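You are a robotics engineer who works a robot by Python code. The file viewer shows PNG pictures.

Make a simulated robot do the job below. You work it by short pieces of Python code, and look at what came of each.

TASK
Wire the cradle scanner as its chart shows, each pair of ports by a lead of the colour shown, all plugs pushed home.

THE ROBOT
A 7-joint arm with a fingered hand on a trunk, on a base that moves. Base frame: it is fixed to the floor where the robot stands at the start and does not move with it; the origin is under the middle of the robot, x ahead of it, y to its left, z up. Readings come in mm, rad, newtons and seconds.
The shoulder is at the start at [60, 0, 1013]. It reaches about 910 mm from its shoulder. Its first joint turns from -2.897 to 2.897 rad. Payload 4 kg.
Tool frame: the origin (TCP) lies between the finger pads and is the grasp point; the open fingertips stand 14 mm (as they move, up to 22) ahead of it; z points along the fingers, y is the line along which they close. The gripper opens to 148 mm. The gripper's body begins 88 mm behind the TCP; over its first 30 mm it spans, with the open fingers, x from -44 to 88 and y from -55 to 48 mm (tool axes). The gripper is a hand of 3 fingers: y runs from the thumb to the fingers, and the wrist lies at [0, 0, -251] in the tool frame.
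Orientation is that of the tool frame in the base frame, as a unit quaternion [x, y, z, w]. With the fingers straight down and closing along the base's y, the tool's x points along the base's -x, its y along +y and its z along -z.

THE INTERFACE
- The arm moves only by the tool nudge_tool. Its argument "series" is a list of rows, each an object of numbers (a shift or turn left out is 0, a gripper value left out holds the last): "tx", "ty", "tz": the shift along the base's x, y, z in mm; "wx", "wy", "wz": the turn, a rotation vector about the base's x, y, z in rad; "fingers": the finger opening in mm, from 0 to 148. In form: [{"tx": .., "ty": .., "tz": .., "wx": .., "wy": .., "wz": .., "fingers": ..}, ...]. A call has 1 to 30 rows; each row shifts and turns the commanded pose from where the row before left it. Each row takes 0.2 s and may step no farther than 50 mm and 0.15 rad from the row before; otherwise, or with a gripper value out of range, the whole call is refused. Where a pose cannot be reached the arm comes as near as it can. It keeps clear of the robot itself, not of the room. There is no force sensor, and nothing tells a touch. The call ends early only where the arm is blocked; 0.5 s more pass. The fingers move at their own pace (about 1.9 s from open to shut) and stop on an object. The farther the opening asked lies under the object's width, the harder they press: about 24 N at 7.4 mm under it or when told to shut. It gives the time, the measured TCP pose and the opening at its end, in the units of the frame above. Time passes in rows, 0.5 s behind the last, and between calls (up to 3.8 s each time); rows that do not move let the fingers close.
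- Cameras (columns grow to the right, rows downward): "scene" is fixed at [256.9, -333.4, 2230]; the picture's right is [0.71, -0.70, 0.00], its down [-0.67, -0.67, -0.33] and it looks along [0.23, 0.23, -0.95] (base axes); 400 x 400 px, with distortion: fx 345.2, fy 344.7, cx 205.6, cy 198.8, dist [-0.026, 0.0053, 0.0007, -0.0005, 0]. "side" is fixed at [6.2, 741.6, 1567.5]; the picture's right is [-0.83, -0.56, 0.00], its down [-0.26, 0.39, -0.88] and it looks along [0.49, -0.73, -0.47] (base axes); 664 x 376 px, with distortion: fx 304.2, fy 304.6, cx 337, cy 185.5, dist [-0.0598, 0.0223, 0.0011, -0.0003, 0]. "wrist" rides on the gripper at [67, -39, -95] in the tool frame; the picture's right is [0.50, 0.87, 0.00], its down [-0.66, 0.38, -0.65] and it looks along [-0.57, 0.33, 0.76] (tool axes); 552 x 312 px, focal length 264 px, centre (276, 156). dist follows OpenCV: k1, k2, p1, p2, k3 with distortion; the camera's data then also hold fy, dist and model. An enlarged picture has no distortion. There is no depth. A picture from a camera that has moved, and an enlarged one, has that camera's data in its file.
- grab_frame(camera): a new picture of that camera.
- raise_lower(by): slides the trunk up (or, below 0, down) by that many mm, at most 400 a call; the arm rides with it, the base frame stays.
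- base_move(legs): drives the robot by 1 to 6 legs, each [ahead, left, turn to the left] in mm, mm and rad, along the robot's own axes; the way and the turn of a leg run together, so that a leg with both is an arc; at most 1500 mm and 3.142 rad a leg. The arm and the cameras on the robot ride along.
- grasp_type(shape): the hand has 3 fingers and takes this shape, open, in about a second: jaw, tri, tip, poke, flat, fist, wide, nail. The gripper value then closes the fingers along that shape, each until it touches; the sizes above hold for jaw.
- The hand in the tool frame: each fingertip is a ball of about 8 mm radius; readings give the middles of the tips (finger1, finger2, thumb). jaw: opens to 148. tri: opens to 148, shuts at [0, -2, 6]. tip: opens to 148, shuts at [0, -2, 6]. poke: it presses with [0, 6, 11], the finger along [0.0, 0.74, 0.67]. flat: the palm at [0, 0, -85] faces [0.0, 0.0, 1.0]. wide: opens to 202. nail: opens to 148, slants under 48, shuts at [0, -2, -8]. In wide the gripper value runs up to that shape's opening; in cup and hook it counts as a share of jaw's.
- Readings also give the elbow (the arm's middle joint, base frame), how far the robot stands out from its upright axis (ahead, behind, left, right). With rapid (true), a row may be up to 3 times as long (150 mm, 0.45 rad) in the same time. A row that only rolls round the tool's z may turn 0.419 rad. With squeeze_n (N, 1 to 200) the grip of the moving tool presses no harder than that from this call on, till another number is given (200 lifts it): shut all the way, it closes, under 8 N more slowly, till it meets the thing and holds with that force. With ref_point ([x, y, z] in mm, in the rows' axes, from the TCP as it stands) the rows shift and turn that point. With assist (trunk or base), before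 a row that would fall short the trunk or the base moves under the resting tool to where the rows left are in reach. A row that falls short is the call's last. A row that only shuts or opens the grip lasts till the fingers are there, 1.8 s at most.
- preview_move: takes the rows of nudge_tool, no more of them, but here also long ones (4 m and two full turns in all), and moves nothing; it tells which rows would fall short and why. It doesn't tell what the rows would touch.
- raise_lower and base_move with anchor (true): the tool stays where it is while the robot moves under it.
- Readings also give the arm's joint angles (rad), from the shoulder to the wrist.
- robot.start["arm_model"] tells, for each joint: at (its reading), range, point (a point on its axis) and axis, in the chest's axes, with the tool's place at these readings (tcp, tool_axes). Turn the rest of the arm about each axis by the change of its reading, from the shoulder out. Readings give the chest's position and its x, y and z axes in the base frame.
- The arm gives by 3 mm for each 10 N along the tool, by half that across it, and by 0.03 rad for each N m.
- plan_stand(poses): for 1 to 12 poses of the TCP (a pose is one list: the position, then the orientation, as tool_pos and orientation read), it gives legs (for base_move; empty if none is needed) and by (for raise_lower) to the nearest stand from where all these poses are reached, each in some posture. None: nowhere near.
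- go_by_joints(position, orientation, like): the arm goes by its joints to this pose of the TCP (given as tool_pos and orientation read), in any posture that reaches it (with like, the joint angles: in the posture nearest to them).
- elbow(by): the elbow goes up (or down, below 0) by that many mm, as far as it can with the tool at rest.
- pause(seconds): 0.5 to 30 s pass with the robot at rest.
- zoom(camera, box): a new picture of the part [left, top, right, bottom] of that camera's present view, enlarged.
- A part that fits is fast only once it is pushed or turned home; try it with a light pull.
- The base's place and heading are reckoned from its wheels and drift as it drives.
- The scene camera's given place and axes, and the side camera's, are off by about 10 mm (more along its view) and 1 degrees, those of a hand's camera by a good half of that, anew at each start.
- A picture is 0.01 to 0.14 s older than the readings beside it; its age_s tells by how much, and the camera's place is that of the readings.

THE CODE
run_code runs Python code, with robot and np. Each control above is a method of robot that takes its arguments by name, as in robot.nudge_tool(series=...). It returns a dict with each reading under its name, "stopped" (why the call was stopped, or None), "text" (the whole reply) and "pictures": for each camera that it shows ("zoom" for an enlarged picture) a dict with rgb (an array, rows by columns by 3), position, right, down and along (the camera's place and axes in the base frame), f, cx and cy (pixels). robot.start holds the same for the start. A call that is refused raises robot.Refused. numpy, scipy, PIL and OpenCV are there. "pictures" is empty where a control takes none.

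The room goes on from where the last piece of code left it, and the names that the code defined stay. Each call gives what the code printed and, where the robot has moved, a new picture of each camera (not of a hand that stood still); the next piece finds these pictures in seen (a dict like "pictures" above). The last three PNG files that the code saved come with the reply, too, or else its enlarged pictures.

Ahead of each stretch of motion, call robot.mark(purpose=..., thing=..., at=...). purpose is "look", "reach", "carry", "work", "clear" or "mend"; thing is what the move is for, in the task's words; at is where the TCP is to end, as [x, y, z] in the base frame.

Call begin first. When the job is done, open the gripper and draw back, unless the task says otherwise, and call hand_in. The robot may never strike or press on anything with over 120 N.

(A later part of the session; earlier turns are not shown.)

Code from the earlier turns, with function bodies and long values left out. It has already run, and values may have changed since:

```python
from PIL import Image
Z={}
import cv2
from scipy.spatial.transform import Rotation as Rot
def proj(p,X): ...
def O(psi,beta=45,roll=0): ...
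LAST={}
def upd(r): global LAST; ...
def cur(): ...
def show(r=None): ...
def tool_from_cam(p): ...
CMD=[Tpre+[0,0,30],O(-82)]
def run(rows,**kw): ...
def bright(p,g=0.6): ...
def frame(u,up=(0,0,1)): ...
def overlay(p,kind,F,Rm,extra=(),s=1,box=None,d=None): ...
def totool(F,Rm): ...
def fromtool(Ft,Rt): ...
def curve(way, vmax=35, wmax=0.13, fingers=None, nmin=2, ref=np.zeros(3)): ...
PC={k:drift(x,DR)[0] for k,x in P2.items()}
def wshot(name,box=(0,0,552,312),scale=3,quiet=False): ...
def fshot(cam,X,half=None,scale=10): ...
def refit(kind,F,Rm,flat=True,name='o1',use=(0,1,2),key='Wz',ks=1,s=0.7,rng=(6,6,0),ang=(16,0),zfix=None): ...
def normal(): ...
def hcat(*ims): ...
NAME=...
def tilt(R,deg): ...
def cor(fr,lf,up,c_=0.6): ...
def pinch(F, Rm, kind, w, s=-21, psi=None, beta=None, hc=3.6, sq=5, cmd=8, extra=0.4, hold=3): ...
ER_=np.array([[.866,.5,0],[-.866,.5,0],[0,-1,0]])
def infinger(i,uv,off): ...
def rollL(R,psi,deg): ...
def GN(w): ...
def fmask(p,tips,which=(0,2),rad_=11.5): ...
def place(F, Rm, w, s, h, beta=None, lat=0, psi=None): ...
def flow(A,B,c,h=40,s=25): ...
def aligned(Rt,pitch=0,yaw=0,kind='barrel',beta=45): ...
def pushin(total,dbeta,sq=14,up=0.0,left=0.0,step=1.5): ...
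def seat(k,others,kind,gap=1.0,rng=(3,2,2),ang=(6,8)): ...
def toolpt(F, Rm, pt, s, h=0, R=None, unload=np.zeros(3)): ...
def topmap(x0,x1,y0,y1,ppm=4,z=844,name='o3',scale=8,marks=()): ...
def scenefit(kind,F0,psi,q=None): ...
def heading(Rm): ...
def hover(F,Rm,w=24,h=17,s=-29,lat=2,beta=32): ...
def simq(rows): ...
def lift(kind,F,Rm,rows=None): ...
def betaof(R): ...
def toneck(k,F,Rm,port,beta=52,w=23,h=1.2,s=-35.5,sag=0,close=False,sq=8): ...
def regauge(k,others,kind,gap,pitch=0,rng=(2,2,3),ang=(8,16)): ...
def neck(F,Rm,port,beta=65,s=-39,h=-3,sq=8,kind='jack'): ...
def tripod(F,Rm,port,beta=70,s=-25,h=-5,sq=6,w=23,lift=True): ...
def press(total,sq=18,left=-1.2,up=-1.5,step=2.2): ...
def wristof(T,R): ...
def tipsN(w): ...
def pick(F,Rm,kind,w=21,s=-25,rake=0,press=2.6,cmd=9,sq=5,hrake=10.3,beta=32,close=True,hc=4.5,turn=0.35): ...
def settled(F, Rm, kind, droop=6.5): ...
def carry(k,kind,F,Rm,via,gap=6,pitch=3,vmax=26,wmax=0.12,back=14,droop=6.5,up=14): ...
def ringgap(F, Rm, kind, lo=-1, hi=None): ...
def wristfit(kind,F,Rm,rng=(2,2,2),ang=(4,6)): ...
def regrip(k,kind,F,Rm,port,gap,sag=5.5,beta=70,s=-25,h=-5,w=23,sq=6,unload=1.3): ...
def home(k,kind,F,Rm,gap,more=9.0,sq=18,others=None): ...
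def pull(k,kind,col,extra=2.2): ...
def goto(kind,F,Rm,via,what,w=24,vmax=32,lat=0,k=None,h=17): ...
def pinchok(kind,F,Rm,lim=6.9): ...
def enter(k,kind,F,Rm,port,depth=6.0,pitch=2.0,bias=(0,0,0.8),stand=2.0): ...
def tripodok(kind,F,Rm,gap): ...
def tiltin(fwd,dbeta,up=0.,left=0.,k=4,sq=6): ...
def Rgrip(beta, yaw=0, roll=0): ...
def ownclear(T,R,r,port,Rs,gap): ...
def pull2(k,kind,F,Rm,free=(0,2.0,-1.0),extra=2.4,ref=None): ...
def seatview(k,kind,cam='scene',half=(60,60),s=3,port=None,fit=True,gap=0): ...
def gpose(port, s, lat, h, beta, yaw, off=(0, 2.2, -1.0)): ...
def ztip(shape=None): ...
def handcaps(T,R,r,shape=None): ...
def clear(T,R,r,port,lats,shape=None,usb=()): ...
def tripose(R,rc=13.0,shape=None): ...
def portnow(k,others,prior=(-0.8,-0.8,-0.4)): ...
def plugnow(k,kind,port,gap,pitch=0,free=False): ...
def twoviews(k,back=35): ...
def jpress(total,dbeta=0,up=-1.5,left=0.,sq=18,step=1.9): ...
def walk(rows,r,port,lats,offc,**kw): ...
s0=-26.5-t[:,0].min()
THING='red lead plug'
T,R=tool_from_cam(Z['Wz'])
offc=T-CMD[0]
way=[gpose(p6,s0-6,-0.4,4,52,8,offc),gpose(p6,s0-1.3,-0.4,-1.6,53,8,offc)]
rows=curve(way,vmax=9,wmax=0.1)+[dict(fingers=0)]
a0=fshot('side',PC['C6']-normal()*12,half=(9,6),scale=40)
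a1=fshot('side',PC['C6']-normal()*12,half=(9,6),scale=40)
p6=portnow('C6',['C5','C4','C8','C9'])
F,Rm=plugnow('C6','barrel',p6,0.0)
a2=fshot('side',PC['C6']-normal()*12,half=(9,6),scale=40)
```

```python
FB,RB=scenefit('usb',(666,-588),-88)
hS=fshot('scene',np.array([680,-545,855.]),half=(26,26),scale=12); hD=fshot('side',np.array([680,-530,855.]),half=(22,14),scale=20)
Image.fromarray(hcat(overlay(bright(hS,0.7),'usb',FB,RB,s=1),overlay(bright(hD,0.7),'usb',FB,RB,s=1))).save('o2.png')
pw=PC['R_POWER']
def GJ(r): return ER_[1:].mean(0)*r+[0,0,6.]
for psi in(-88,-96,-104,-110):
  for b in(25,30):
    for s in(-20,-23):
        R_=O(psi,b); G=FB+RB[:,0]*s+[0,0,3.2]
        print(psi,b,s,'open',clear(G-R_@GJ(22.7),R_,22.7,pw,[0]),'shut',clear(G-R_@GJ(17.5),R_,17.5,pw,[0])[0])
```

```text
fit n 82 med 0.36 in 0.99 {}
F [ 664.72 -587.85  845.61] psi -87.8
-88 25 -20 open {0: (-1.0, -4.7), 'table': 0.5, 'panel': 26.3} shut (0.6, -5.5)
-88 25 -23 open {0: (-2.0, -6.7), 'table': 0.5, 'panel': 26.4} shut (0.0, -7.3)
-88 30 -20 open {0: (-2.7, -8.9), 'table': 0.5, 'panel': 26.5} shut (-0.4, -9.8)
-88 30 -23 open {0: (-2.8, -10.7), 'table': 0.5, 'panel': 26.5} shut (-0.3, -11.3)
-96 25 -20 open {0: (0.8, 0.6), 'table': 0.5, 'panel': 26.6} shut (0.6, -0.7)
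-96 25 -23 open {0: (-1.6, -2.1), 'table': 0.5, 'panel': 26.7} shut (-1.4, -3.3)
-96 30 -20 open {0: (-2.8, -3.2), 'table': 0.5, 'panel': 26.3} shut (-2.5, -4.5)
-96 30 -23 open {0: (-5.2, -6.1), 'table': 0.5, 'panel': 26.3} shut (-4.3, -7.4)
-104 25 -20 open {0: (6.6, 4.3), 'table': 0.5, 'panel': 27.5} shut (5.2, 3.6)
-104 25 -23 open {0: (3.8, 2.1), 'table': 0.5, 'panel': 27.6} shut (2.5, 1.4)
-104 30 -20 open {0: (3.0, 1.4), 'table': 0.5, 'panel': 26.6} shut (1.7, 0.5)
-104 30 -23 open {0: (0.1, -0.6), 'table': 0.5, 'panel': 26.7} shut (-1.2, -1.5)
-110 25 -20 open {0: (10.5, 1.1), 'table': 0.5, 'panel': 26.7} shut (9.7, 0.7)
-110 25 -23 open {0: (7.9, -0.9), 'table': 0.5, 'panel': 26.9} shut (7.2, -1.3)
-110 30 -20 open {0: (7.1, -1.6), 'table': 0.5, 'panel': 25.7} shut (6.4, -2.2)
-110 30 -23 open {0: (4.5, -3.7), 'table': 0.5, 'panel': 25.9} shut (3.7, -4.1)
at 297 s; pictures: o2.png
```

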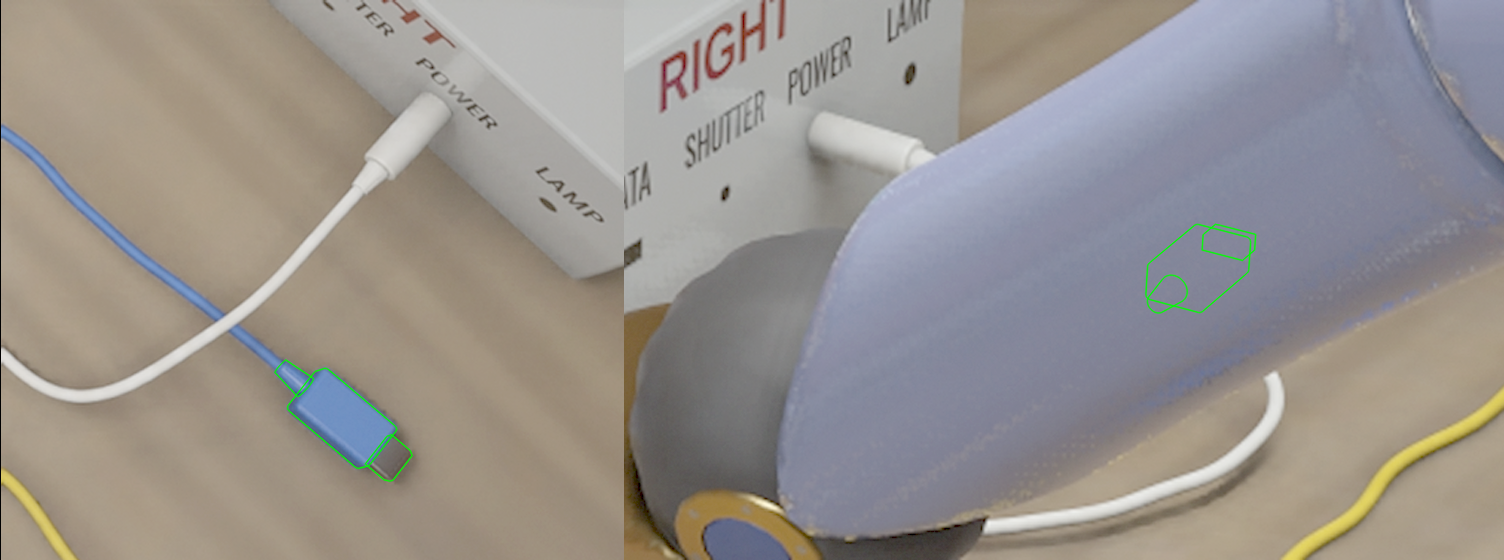

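```python
def GJ(w): return ER_[1:].mean(0)*(w/2+7.7)+[0,0,6.]
def placeJ(F,Rm,w,s,h,beta,psi,lat=0,off=(0,2.2,-1.0)):
    R_=O(psi,beta); G=F+Rm[:,0]*s+frame(Rm[:,0]*[1,1,0])@np.array([0,lat,h]); return G-R_@GJ(w)-np.array(off),R_
Th,Rh=placeJ(FB,RB,30,-20,20,27,-104)
T0,R0=CMD[0].copy(),CMD[1].copy(); n=normal()
way=[(T0-n*14+[0,0,19],tilt(R0,-5)),(np.array([700,-215,935.]),O(-20,42)),(np.array([672,-420,935.]),O(-68,31)),(np.array([664,-560,915.]),O(-101,27)),(Th+[0,-2,17],Rh),(Th,Rh)]
rows=curve(way,vmax=38,wmax=0.135,fingers=21); rows[4]['fingers']=30; q=simq(rows); print(len(rows),q[::3].round(0)); print(robot.preview_move(series=rows[:30])['text'])
T_,R_=T0.copy(),R0.copy()
for i,w in enumerate(rows):
    T_=T_+[w['tx'],w['ty'],w['tz']]; R_=Rot.from_rotvec([w['wx'],w['wy'],w['wz']]).as_matrix()@R_
    print(i,T_.round(0),clear(T_,R_,22,PC['C6'],[0,-36]) if i<7 else clear(T_,R_,22.7,pw,[0]))
```

```text
16 [[-21.  19. -25. 110. -16.   1.  86.]
 [-23.  17. -29.  99. -14.  29.  94.]
 [-18.  24. -35.  89.  -9.  42. 102.]
 [ -5.  37. -37.  69.  -1.  59. 108.]
 [ 13.  56. -38.  33.   7.  82. 119.]
 [ 29.  74. -41.  -1.  15.  98. 130.]]
would fall short: row 14, 15 (row 14: the arm is stretched; short by 14.0 mm and 0.052 rad; the last pose is in reach with the trunk moved by 100.0 mm; with assist the robot looks for a place from which the rows are in reach)
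fingertips at the last pose, as now bent (base frame): [[660.0, -587.0, 877.0], [651.0, -569.0, 868.0], [672.0, -575.0, 869.0]]
0 [ 725. -184.  901.] {0: (6.5, 8.9), -36: (6.0, 3.6), 'table': 40.2, 'panel': 11.7}
1 [ 710. -192.  922.] {0: (22.3, 21.4), -36: (26.0, 21.9), 'table': 61.9, 'panel': 25.2}
2 [ 701. -213.  935.] {0: (37.7, 35.2), -36: (42.0, 36.7), 'table': 74.7, 'panel': 36.1}
3 [ 694. -235.  935.] {0: (48.2, 44.1), -36: (38.5, 34.5), 'table': 74.8, 'panel': 42.4}
4 [ 689. -263.  935.] {0: (63.8, 58.6), -36: (46.2, 41.1), 'table': 74.8, 'panel': 48.1}
5 [ 684. -294.  935.] {0: (83.5, 77.3), -36: (61.6, 56.5), 'table': 74.9, 'panel': 53.5}
6 [ 680. -328.  935.] {0: (99.0, 99.0), -36: (81.2, 76.6), 'table': 75.0, 'panel': 58.4}
7 [ 677. -362.  935.] {0: (99.0, 99.0), 'table': 75.1, 'panel': 59.5}
8 [ 674. -396.  935.] {0: (99.0, 99.0), 'table': 75.4, 'panel': 57.4}
9 [ 671. -428.  935.] {0: (94.9, 90.3), 'table': 75.7, 'panel': 53.7}
10 [ 669. -460.  934.] {0: (75.0, 67.3), 'table': 74.3, 'panel': 48.3}
11 [ 668. -492.  930.] {0: (54.9, 49.4), 'table': 71.0, 'panel': 42.3}
12 [ 666. -524.  925.] {0: (36.6, 27.8), 'table': 65.7, 'panel': 36.1}
13 [ 664. -553.  917.] {0: (32.0, 26.9), 'table': 58.3, 'panel': 30.5}
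14 [ 662. -579.  895.] {0: (29.9, 29.3), 'table': 36.2, 'panel': 28.5}
15 [ 662. -577.  877.] {0: (15.2, 16.1), 'table': 18.3, 'panel': 28.5}
at 297 s; pictures: scene, wrist, side
```

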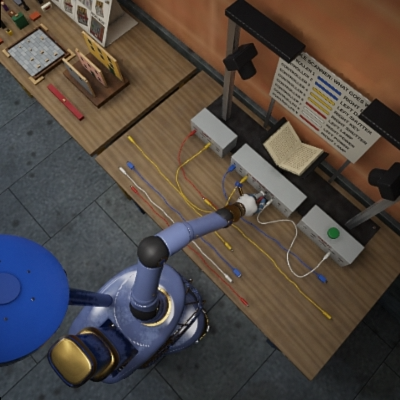

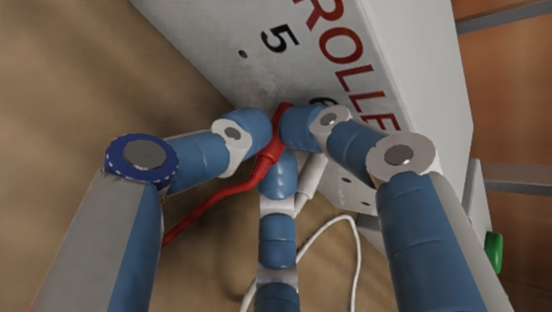

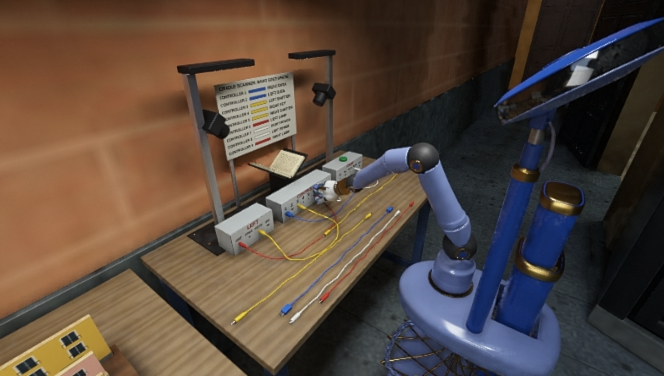

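```python
print(LAST['text'])
def reachd(T,R,base): 
    W=T-R[:,2]*251; return np.linalg.norm(W-np.array([base[0]+62,base[1]-2,1013]))
poses={'B1r':placeJ(FB,RB,30,-20,3,27,-104),'R_LAMP':(PC['R_LAMP']+[-25,0,5],O(0,40)),'R_DATA':(PC['R_DATA']+[-25,0,5],O(-16,36)),'Y2r':(np.array([570,-665,850.]),O(-90,32)),'R2r':(np.array([384,-410,850.]),O(-90,32)),'W2r':(np.array([406,-305,850.]),O(-90,32)),'Y3r':(np.array([499,-215,850.]),O(-90,32)),
'Y3l':(np.array([546,422,850.]),O(90,32)),'W2l':(np.array([419,333,850.]),O(90,32)),'R2l':(np.array([394,230,850.]),O(90,32)),'Y2l':(np.array([577,-25,850.]),O(90,32)),'L_POWER':(PC['L_POWER']+[-25,0,5],O(0,40)),'C4':(PC['C4']+[-25,0,5],O(0,40))}
for base in((51,-151),(51,-200),(51,-300),(51,-350),(51,-50),(81,-151),(81,-180)):
    print(base,{k:int(reachd(T,R,base)) for k,(T,R) in poses.items()})
```

```text
clock: 297.2
tool_pos: [736.2, -180.8, 886.5]
orientation: [0.866, 0.161, 0.448, 0.154]
width: 9.5
shape: jaw
fingertips: [[9.8, 4.8, 5.3], [-12.3, 6.8, 6.1], [0.2, -11.0, 4.5]]
joint angles: [-0.463, 0.403, -0.543, 1.95, -0.218, -0.141, 1.496]
elbow: [264.3, -99.4, 1208.2]
joints allow a turn about the tool's z of: [4.363, -6.283]
trunk travel left (down, up): [-346.0, 244.0]
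robot x, y, heading: [51.4, -151.0, -0.004]
stands out: [705.0, 316.0, 320.0, 270.0]
chest position: [53.7, -154.0, 910.8]
chest axes: [[1.0, -0.004, 0.0001], [0.004, 1.0, -0.0001], [-0.0001, 0.0001, 1.0]]
(51, -151) {'B1r': 660, 'R_LAMP': 623, 'R_DATA': 541, 'Y2r': 595, 'R2r': 302, 'W2r': 297, 'Y3r': 395, 'Y3l': 620, 'W2l': 469, 'R2l': 379, 'Y2l': 466, 'L_POWER': 584, 'C4': 471}
(51, -200) {'B1r': 638, 'R_LAMP': 592, 'R_DATA': 521, 'Y2r': 565, 'R2r': 285, 'W2r': 298, 'Y3r': 407, 'Y3l': 656, 'W2l': 507, 'R2l': 413, 'Y2l': 468, 'L_POWER': 614, 'C4': 477}
(51, -300) {'B1r': 603, 'R_LAMP': 535, 'R_DATA': 492, 'Y2r': 514, 'R2r': 276, 'W2r': 324, 'Y3r': 447, 'Y3l': 734, 'W2l': 590, 'R2l': 490, 'Y2l': 488, 'L_POWER': 683, 'C4': 506}
(51, -350) {'B1r': 592, 'R_LAMP': 511, 'R_DATA': 485, 'Y2r': 493, 'R2r': 285, 'W2r': 347, 'Y3r': 473, 'Y3l': 775, 'W2l': 633, 'R2l': 532, 'Y2l': 505, 'L_POWER': 719, 'C4': 527}
(51, -50) {'B1r': 713, 'R_LAMP': 695, 'R_DATA': 593, 'Y2r': 664, 'R2r': 355, 'W2r': 320, 'Y3r': 390, 'Y3l': 553, 'W2l': 399, 'R2l': 321, 'Y2l': 478, 'L_POWER': 531, 'C4': 472}
(81, -151) {'B1r': 634, 'R_LAMP': 602, 'R_DATA': 514, 'Y2r': 573, 'R2r': 275, 'W2r': 268, 'Y3r': 366, 'Y3l': 600, 'W2l': 450, 'R2l': 357, 'Y2l': 436, 'L_POWER': 561, 'C4': 441}
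(81, -180) {'B1r': 620, 'R_LAMP': 582, 'R_DATA': 501, 'Y2r': 554, 'R2r': 263, 'W2r': 267, 'Y3r': 373, 'Y3l': 621, 'W2l': 473, 'R2l': 378, 'Y2l': 437, 'L_POWER': 579, 'C4': 445}
at 297 s; pictures: none, as the robot has not moved
```

```python
print(robot.start['text'][-900:])
a=fshot('scene',np.array([230,-150,800.]),half=(66,66),scale=6); b=fshot('side',np.array([280,-150,640.]),half=(110,80),scale=4)
def ring(q,z,r,col):
    im=q['rgb']; t=np.linspace(-1.6,1.6,60); uv=proj(q,np.c_[51+r*np.cos(t),-151+r*np.sin(t),np.full(60,z)])
    cv2.polylines(im,[uv.astype(np.int32)],False,col,1,cv2.LINE_AA)
a=bright(a,0.7); b=bright(b,0.7); a['rgb']=np.ascontiguousarray(a['rgb']); b['rgb']=np.ascontiguousarray(b['rgb'])
for q in(a,b):
    ring(q,840,308,(0,255,0)); ring(q,840,250,(255,255,0)); ring(q,300,308,(255,0,255))
Image.fromarray(hcat(a['rgb'],b['rgb'])).save('o2.png')
```

```text
clock: 0.0
tool_pos: [167.2, -277.2, 988.1]
orientation: [0.001, 1.0, 0.0, 0.0]
width: 147.7
shape: jaw
fingertips: [[70.8, 40.8, 6.1], [-70.8, 41.3, 6.7], [0.1, -82.2, 6.2]]
joint angles: [-0.005, -0.298, -1.026, 2.171, -0.279, 1.143, -2.454]
elbow: [-19.7, -31.8, 1341.6]
trunk travel left (down, up): [-448.0, 142.0]
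robot x, y, heading: [1.0, 3.0, -0.001]
stands out: [261.0, 285.0, 320.0, 368.0]
chest position: [0.2, -0.8, 1013.3]
chest axes: [[1.0, 0.0, 0.0001], [0.0, 1.0, 0.0], [-0.0001, 0.0, 1.0]]
at 297 s; pictures: o2.png
```

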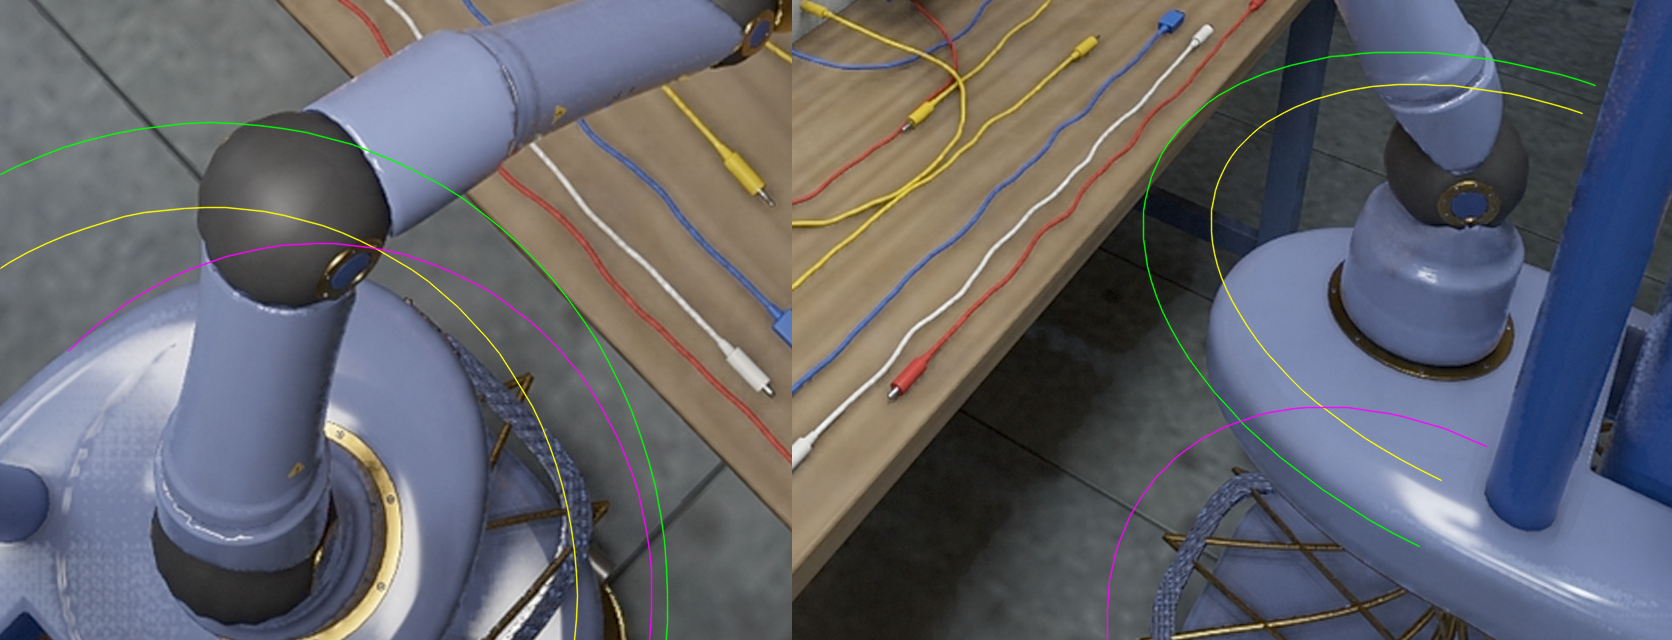

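```python
T0,R0=CMD[0].copy(),CMD[1].copy()
way=[(T0-n*14+[0,0,19],tilt(R0,-5)),(np.array([672,-200,935.]),O(-18,43))]
rows=curve(way,vmax=26,wmax=0.12,fingers=21)
robot.mark(purpose='clear',thing=THING,at=way[-1][0].tolist()); run([dict(fingers=21)]); run(rows)
THING='blue lead plug'; robot.mark(purpose='reach',thing=THING+' (right end)',at=Th.tolist())
b0=np.array(LAST['robot x, y, heading']); Tb=cur()[0]
r=upd(robot.base_move(legs=[[28,-28,0]])); b1=np.array(LAST['robot x, y, heading'])
Rz=Rot.from_rotvec([0,0,b1[2]-b0[2]]).as_matrix(); CMD[0]=Rz@(CMD[0]-np.r_[b0[:2],0])+np.r_[b1[:2],0]; CMD[1]=Rz@CMD[1]
show(); print(b1-b0,cur()[0]-CMD[0])
wshot('Wz',(160,60,400,220),6); portnow('C8',['C4','C5','C8','C9','R_KEY','R_DATA'])
Image.fromarray(hcat(seatview('C6','barrel'),seatview('C7','barrel'),seatview('C6','barrel','side',half=(60,45),s=4))).save('o2.png')
```

```text
cmd [ 735.8  -184.29  886.02] meas-cmd [0.4  3.69 0.18] [-0.21 -0.33  0.09]
cmd [ 672. -200.  935.] meas-cmd [-0.1  1.6 -0.9] [-0.01 -0.12  0.11]
t 301.2 pos [698.8, -226.7, 934.3] w 21.0 tips [[15.8, 9.3, 6.1], [-16.3, 9.7, 5.4], [-0.2, -17.9, 6.0]] q [-32.  11. -34. 108. -17.  21.  92.] elbow [233.2, -148.5, 1237.7] base [80.4, -183.1, -0.001] chest [80.9, -182.2, 911.1]
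[ 29.2 -32.1   0. ] [-2.54  3.54 -0.7 ]
camTCP-cmd [-1.65  4.95 -0.08] [ 0.04 -0.18  0.02]
   C8 q 1.0 grow 0.0 on z [-2.03 -0.69  0.  ] 
   C9 q 0.19 grow 0.06 on z [ 4.51 -3.93  0.  ] DROP
   R_KEY q 0.16 grow 0.29 on z [-1.36 -4.28  0.  ] DROP
   R_DATA q 0.18 grow 0.0 on z [-1.94 -4.76  0.  ] DROP
shift [-1.71 -1.12 -0.62]
fit n 74 med 0.15 in 1.0 {}
C6 scene face [ 0.67 -0.12 -0.03] yaw,pitch [ 0.53 -0.47]
fit n 30 med 0.36 in 1.0 {}
C7 scene face [ 1.26  0.01 -0.01] yaw,pitch [ 1.97 -0.83]
fit n 65 med 0.12 in 1.0 {}
C6 side face [ 0.43 -0.06  0.06] yaw,pitch [-0.21 -0.31]
at 301 s; pictures: scene, wrist, side, o2.png
```

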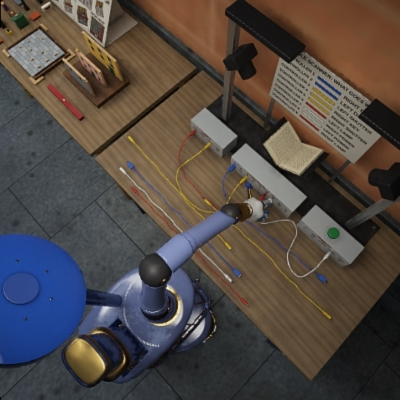

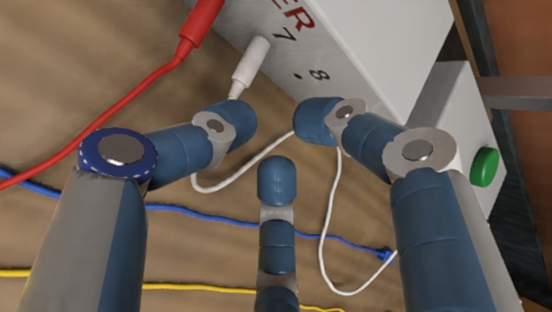

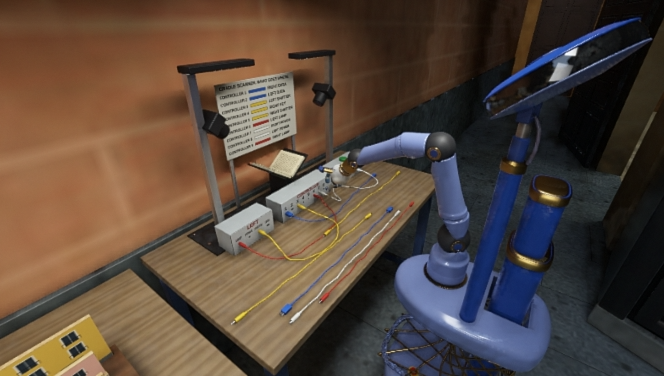

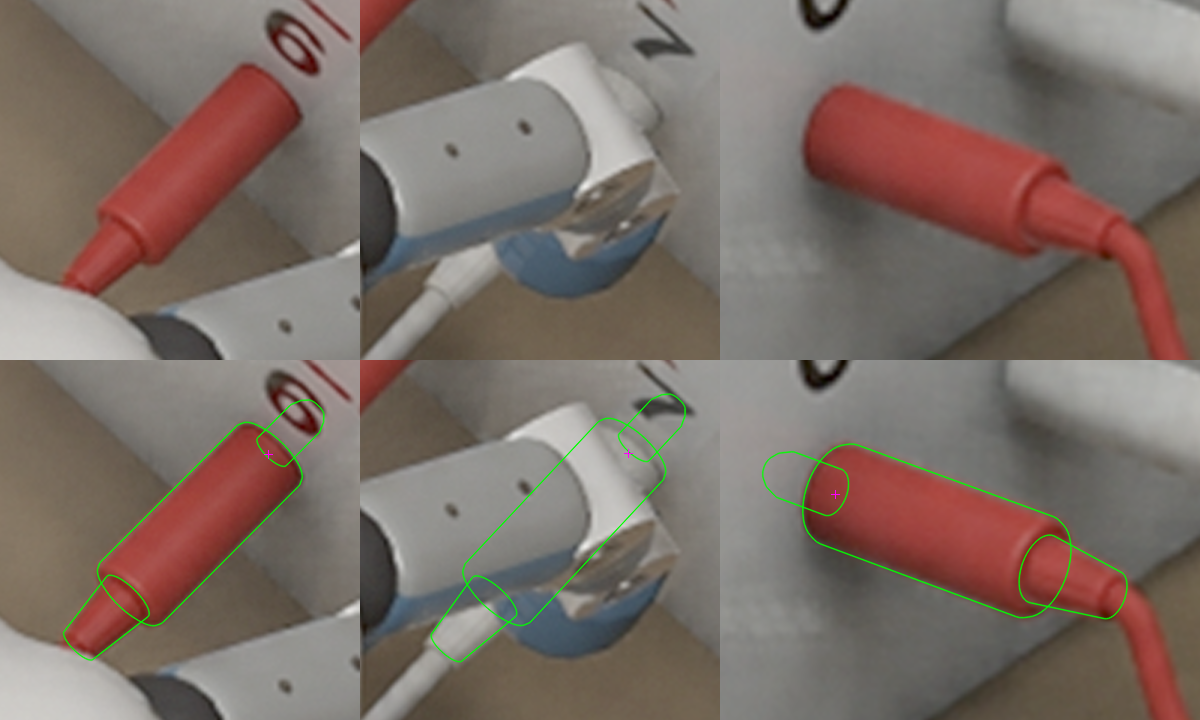

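```python
CMD[0]=CMD[0]+np.array([-1.9,2.0,0.0])*0.8
Th,Rh=placeJ(FB,RB,30,-20,20,27,-104)
way=[(np.array([676,-400,935.]),O(-62,32)),(np.array([664,-555,915.]),O(-100,27)),(Th+[0,-2,17],Rh),(Th,Rh)]
rows=curve(way,vmax=36,wmax=0.135,fingers=30); q=simq(rows); print(len(rows),q[::4].round(0),q[-1].round(0)); t_=robot.preview_move(series=rows[:30])['text']; assert 'every row' in t_,t_
run(rows); show(); wshot('Wz',(160,60,400,220),6)
F,Rm=refit('usb',FB,RB,rng=(5,5,0),ang=(6,0),zfix=845.6)
```

```text
14 [[-31.  12. -35. 107. -16.  24.  93.]
 [-25.  21. -41.  94. -10.  41. 104.]
 [ -8.  37. -44.  71.   2.  61. 112.]
 [ 15.  59. -44.  34.  12.  83. 126.]] [ 13.  58. -44.  39.  12.  80. 126.]
cmd [ 662.16 -577.23  877.11] meas-cmd [-1.16  4.23  0.39] [-0.32 -0.02  0.  ]
t 304.6 pos [661.0, -573.0, 877.5] w 30.2 tips [[20.5, 12.4, 6.1], [-20.9, 10.6, 6.1], [-0.1, -23.2, 6.4]] q [ 12.  58. -44.  41.  11.  79. 127.] elbow [428.1, -271.6, 1070.0] base [80.2, -182.9, -0.001] chest [80.7, -182.0, 911.1]
camTCP-cmd [1.33 3.5  1.37] [-0.29  0.03  0.01]
fit n 155 med 0.84 in 0.7 {}
F [ 663.86 -589.96  846.67] u [ 0.03 -1.   -0.  ] psi -88.4
[[  6.74  -6.87  37.38]
 [-29.82 -16.52  20.42]
 [-18.08  21.39  20.72]]
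at 305 s; pictures: scene, wrist, side, o1.png
```

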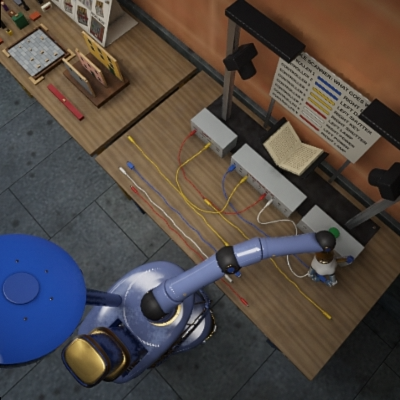

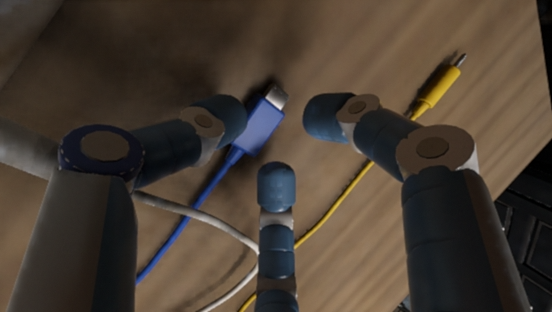

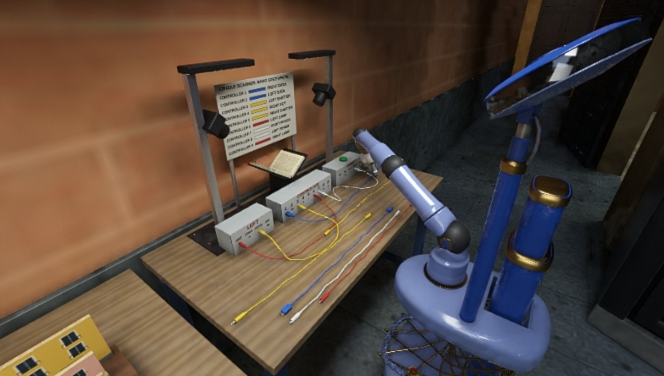

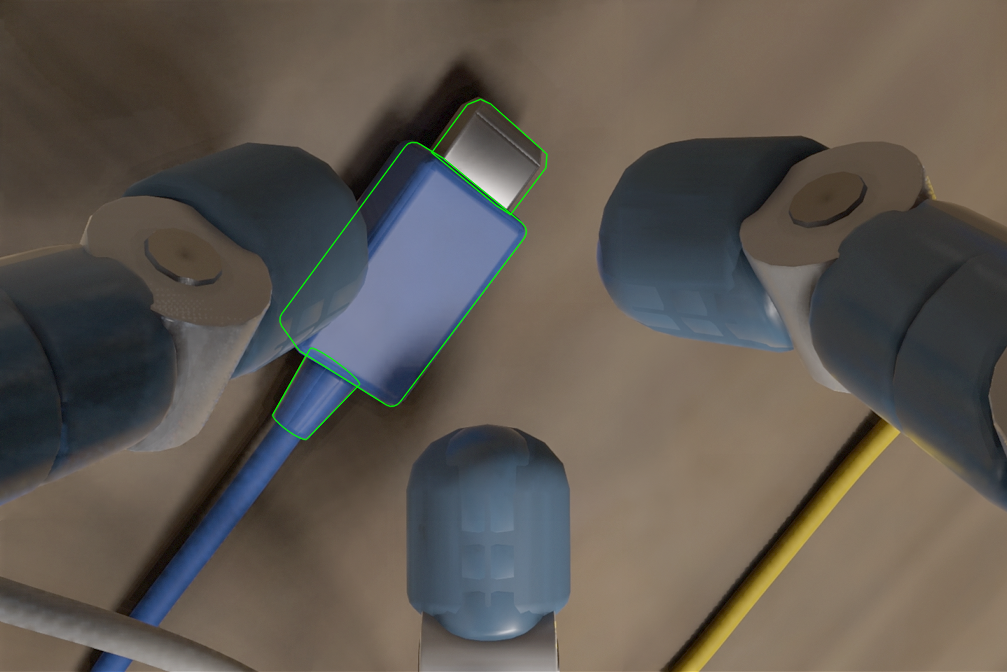

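```python
T,R=tool_from_cam(Z['Wz']); offc=T-CMD[0]
way=[placeJ(F,Rm,30,-19.5,11,27,-104,off=offc),placeJ(F,Rm,30,-20.3,3.4,27,-104,off=offc)]
rows=curve(way,vmax=8)+[dict(tz=-0.9,fingers=15),dict(tz=-0.5),dict(tz=0.),dict(tz=0.)]
robot.mark(purpose='reach',thing=THING+' (right end)',at=way[-1][0].tolist())
run(rows,squeeze_n=6); show(); wshot('Wz',(160,60,400,220),6)
F,Rm=refit('usb',F,Rm,rng=(3,3,1),ang=(14,0),zfix=846.5)
Image.fromarray(seatview('R_POWER','barrel')).save('o2.png')
```

```text
cmd [ 660.19 -580.34  857.86] meas-cmd [0.21 4.34 0.94] [-0.39 -0.11  0.02]
t 306.9 pos [660.4, -576.0, 858.8] w 20.4 tips [[9.3, 4.9, 2.8], [-13.4, 10.3, 4.5], [-0.2, -16.4, 4.9]] q [ 11.  58. -44.  45.  11.  75. 127.] elbow [430.3, -268.5, 1070.1] base [80.3, -182.9, -0.001] chest [80.5, -181.8, 911.1]
camTCP-cmd [1.72 5.12 1.84] [-0.54 -0.1   0.13]
fit n 136 med 0.52 in 0.68 {}
F [ 663.85 -589.78  846.44] u [ 0.04 -1.   -0.  ] psi -88.0
[[ -4.35  -3.96  15.61]
 [-22.41 -15.44   6.15]
 [-15.73  13.57   5.05]]
Traceback (most recent call last):
  File "code183", line 6, in seatview
    F_,R_=fitplug([(q,m,0.4)],kind,F_,R_,prior=lambda F,R:np.r_[((F-port)@Fn)[1:]*3,np.degrees(Rot.from_matrix(Fn.T@R).as_rotvec())*[0.5,0.6,0.15]],ws=(10,7,5,4),use=(0,2))
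          ~~~~~~~^^^^^^^^^^^^^^^^^^^^^^^^^^^^^^^^^^^^^^^^^^^^^^^^^^^^^^^^^^^^^^^^^^^^^^^^^^^^^^^^^^^^^^^^^^^^^^^^^^^^^^^^^^^^^^^^^^^^^^^^^^^^^^^^^^^^^^^^^^^^^^^^^^^^^^^^^^^
  File "code66", line 28, in fitplug
    so=least_squares(rs,np.zeros(6+len(free)),max_nfev=25); e_=raw(so.x)[0]
  File "code66", line 23, in rs
    e_,wt,F_,R_=raw(x)
                ~~~^^^
  File "code66", line 21, in raw
    return np.concatenate([a for a,b in r]),np.concatenate([b for a,b in r]),F_,R_
           ~~~~~~~~~~~~~~^^^^^^^^^^^^^^^^^^
ValueError: need at least one array to concatenate
at 307 s; pictures: scene, wrist, side, o1.png
```

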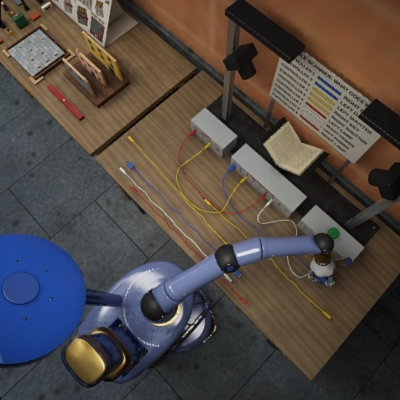

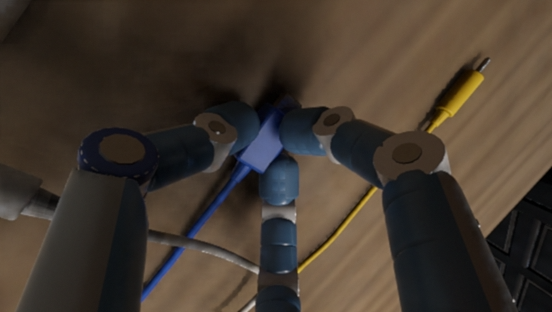

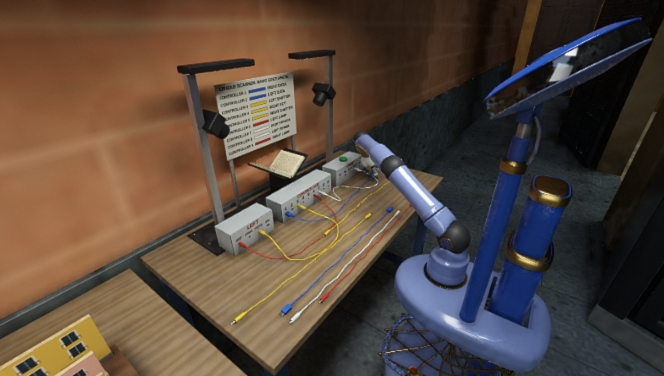

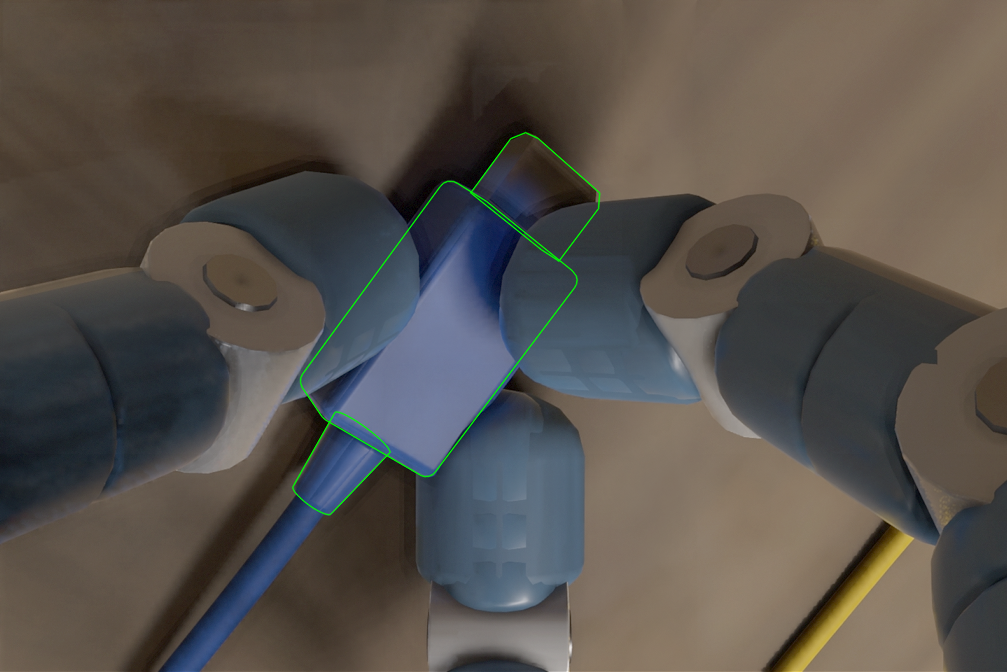

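```python
Ft,Rt=totool(F,Rm)
robot.mark(purpose='carry',thing=THING+' to '+NAME['R_DATA'],at=(PC['R_DATA']+[-22,0,8]).tolist())
P0=CMD[0].copy(); R0=CMD[1].copy()
rows=curve([(P0+[-1,-1,5],R0),(P0+[-14,-2,12],R0),(P0+[-40,0,13],O(-96,27))],vmax=13); run(rows,squeeze_n=8); show(); wshot('Wz',(160,60,400,220),6)
F,Rm=refit('usb',*fromtool(Ft,Rt),flat=False,rng=(3,3,3),ang=(10,12))
print('in hand',(totool(F,Rm)[0]-Ft)@Rt,np.degrees(totool(F,Rm)[1][:,0]@Rt)[1:],'roll',np.degrees(Rm[2,1]))
topmap(500,780,-700,-280,2.4)
```

```text
cmd [ 620.19 -580.34  870.86] meas-cmd [-0.79  3.34 -1.86] [ 0.   -0.04 -0.16]
t 308.5 pos [619.4, -577.0, 869.0] w 19.0 tips [[9.6, 6.3, 3.0], [-15.5, 9.8, 6.3], [-0.2, -16.4, 4.9]] q [  7.  46. -44.  66.   8.  62. 117.] elbow [399.2, -237.3, 1124.5] base [80.3, -182.9, -0.001] chest [80.7, -182.0, 911.1]
camTCP-cmd [-1.86  2.63 -0.22] [ 0.07  0.13 -0.2 ]
fit n 135 med 0.93 in 0.56 {}
F [ 620.35 -591.63  856.37] u [ 0.07 -1.   -0.01] psi -86.0
[[ -2.85  -3.74  16.77]
 [-21.61 -16.21   4.7 ]
 [-16.74  13.74   5.97]]
in hand [-0.38 -1.73 -0.86] [-5.67  0.47] roll -2.069327975667977
at 309 s; pictures: scene, wrist, side, o1.png, o3.png
```

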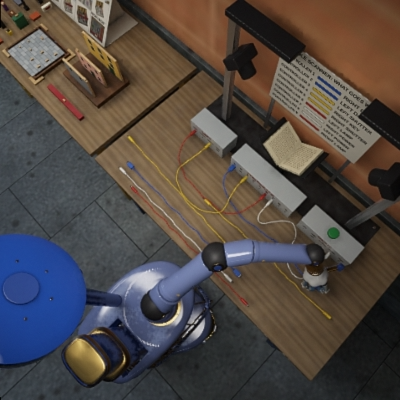

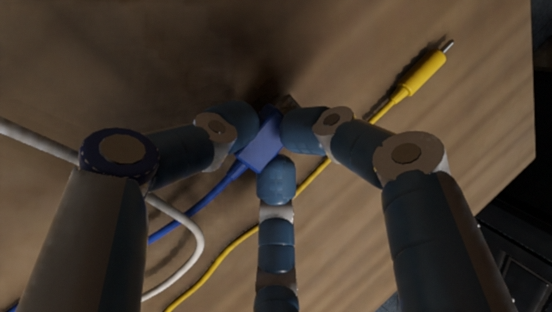

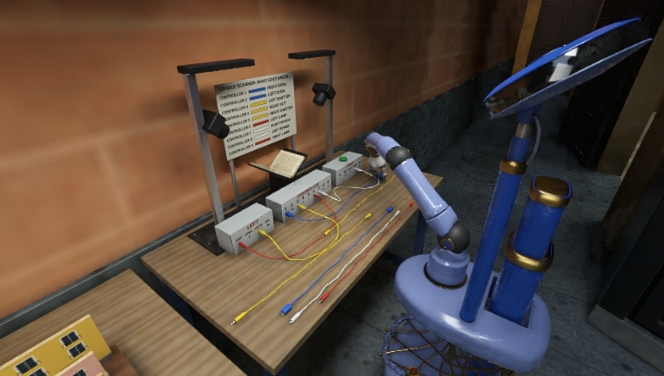

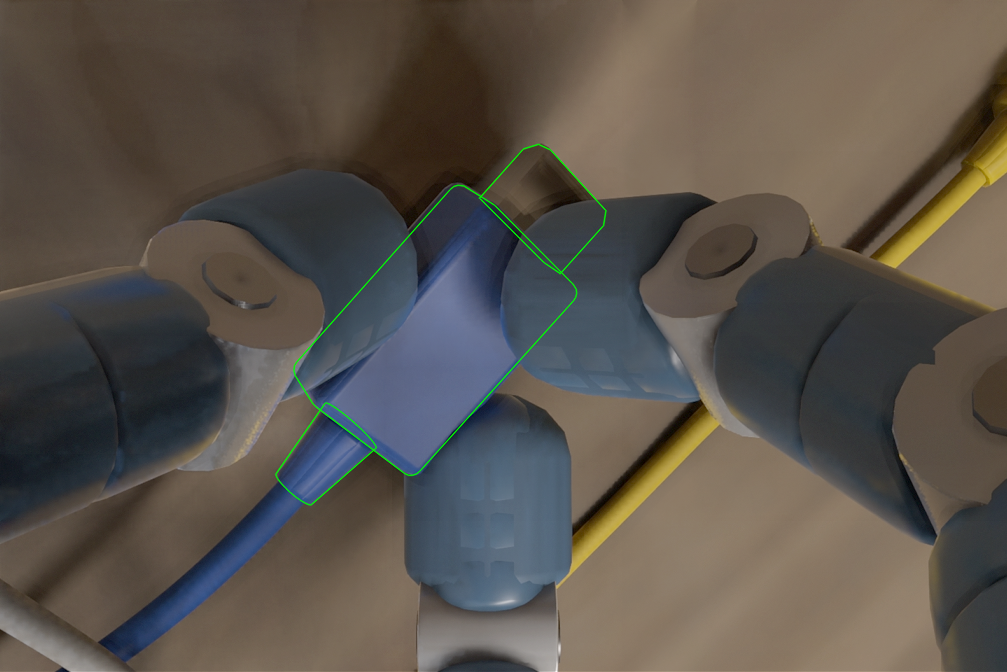

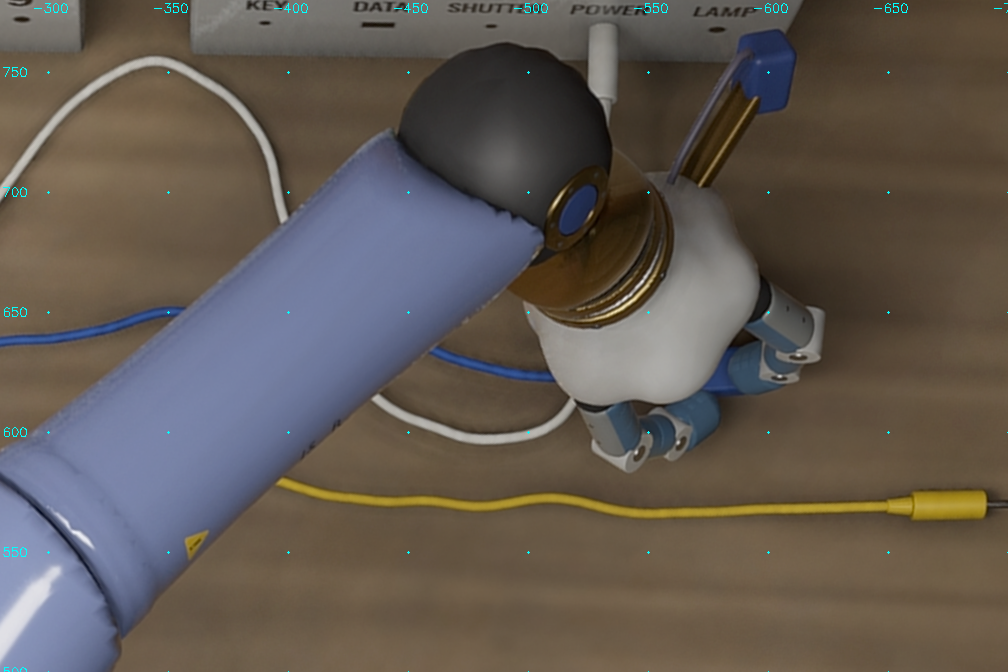

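```python
Ft,Rt=totool(F,Rm); G=np.array(LAST['fingertips'])[1:].mean(0); g0=CMD[0]+CMD[1]@G; print(g0)
way=[((580,-566,g0[2]-1),O(-92,27)),((538,-538,g0[2]-2),O(-84,27)),((522,-524,g0[2]-10.5),O(-79,27))]
rows=curve(way,vmax=22,ref=G); print(len(rows)); run(rows); show(); wshot('Wz',(160,60,400,220),6)
F,Rm=refit('usb',*fromtool(Ft,Rt),flat=False,rng=(3,3,3),ang=(10,10))
topmap(460,780,-700,-280,2.2)
```

```text
[ 619.65 -575.27  862.03]
7
cmd [ 524.   -528.69  860.36] meas-cmd [ 1.6   1.99 -0.66] [ 0.09  0.1  -0.25]
t 311.2 pos [525.6, -526.7, 859.7] w 19.5 tips [[9.6, 6.3, 3.0], [-15.5, 9.8, 6.3], [-0.2, -16.4, 4.9]] q [ -5.  23. -47. 104.  -2.  39. 104.] elbow [299.4, -195.2, 1210.1] base [80.3, -182.9, -0.001] chest [80.6, -182.0, 911.1]
camTCP-cmd [ 2.18  0.85 -1.22] [ 0.12  0.09 -0.16]
fit n 135 med 0.51 in 0.69 {}
F [ 532.07 -540.72  845.47] u [ 0.34 -0.94  0.01] psi -69.9
[[ -2.67  -3.62  16.19]
 [-21.39 -16.39   4.37]
 [-17.    13.64   5.62]]
at 311 s; pictures: scene, wrist, side, o1.png, o3.png
```

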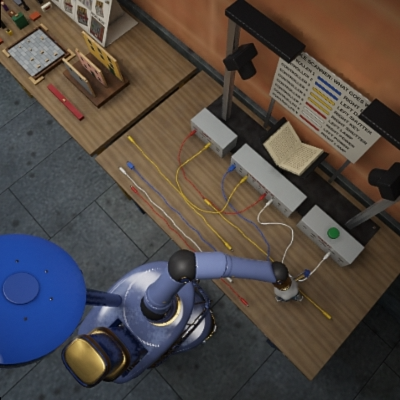

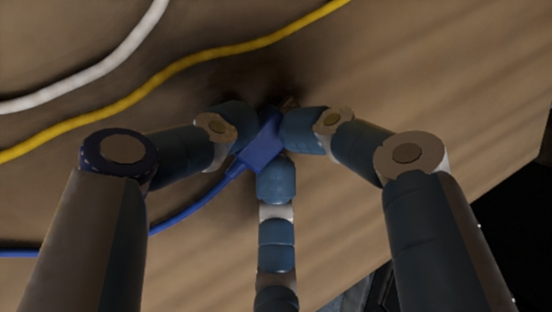

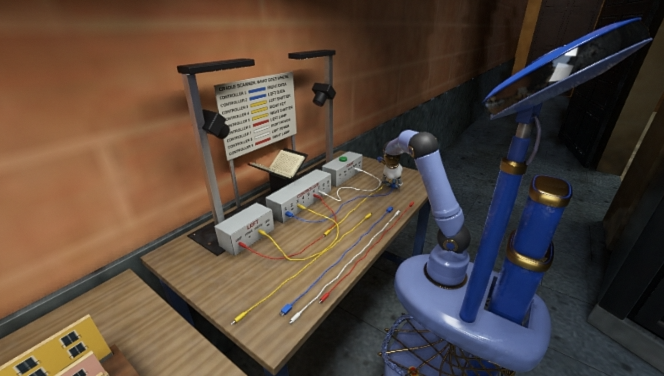

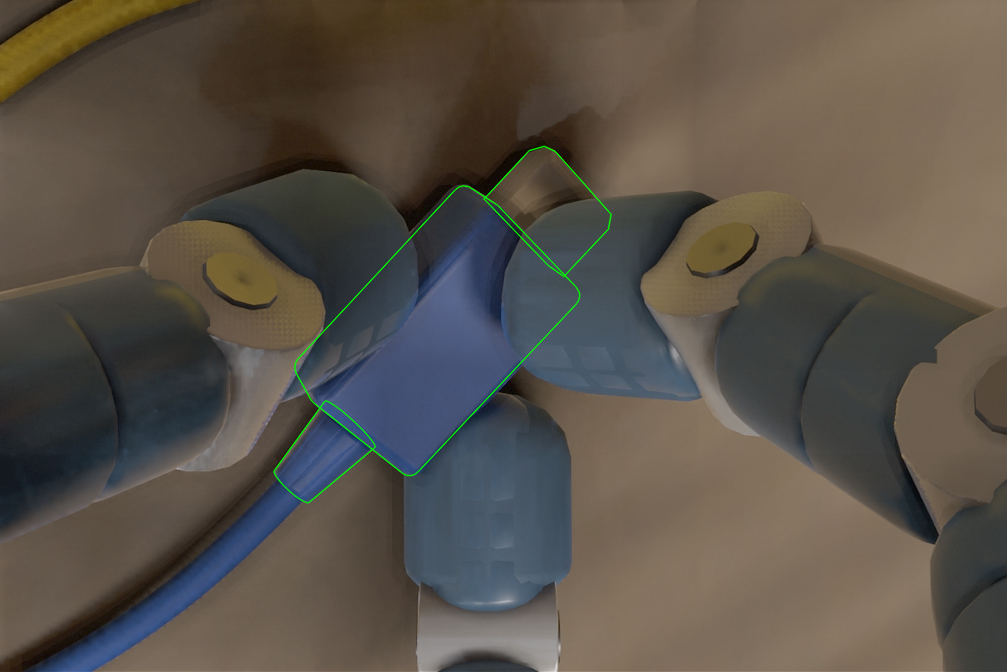

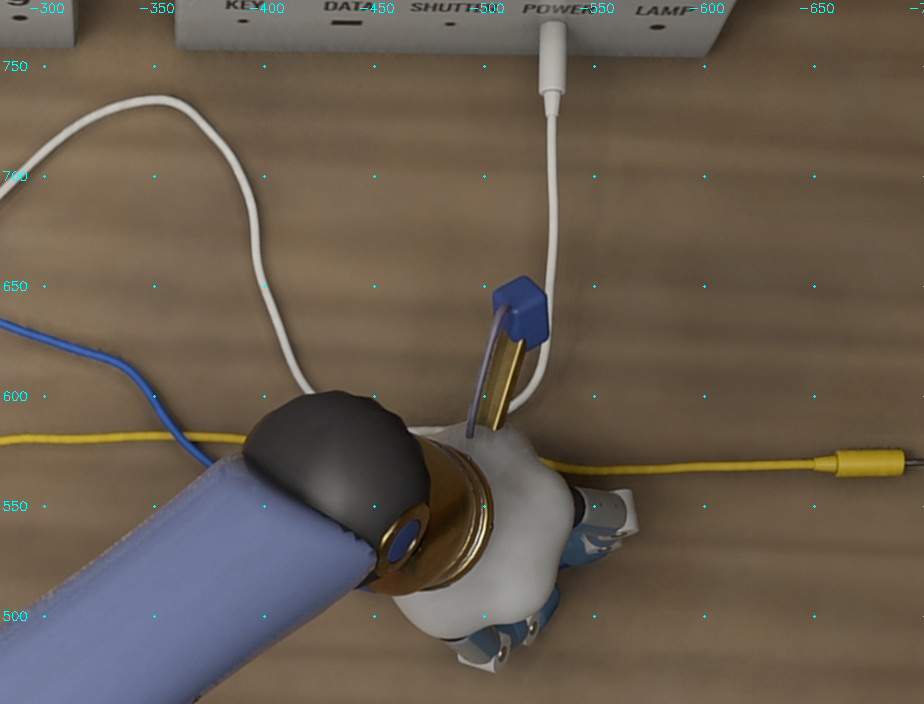

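```python
T,R=tool_from_cam(Z['Wz']); offc=T-CMD[0]; Rf=frame(Rm[:,0]*[1,1,0]); Ff=np.r_[F[:2],845.6]
way=[placeJ(Ff,Rf,28,-23,5.0,38,-73,off=offc),placeJ(Ff,Rf,28,-24.8,3.0,50,-70,off=offc)]
rows=[dict(fingers=28)]+curve(way,vmax=8,wmax=0.11)
robot.mark(purpose='reach',thing=THING+': grip for plugging in',at=way[-1][0].tolist())
run(rows); show(); wshot('Wz',(160,60,400,220),6)
F,Rm=refit('usb',Ff,Rf,rng=(3,3,1),ang=(10,0),zfix=845.6)
```

```text
cmd [ 522.19 -520.51  861.99] meas-cmd [ 0.31  2.71 -1.69] [ 0.17 -0.09  0.08]
t 313.5 pos [522.5, -517.8, 860.3] w 27.6 tips [[18.0, 10.0, 4.9], [-18.3, 11.0, 6.1], [-0.1, -21.0, 5.6]] q [-36.  31. -75. 125. -21.   6. 124.] elbow [308.8, -106.4, 1193.5] base [80.3, -182.9, -0.001] chest [80.5, -182.0, 911.1]
camTCP-cmd [ 0.55  3.59 -0.41] [ 0.11 -0.04 -0.08]
fit n 138 med 1.07 in 0.68 {}
F [ 533.5  -541.27  845.73] u [ 0.17 -0.99  0.  ] psi -80.2
[[ -9.13  -3.15  28.44]
 [-24.52 -25.17   3.97]
 [-31.5   10.98   4.17]]
at 313 s; pictures: scene, wrist, side, o1.png
```

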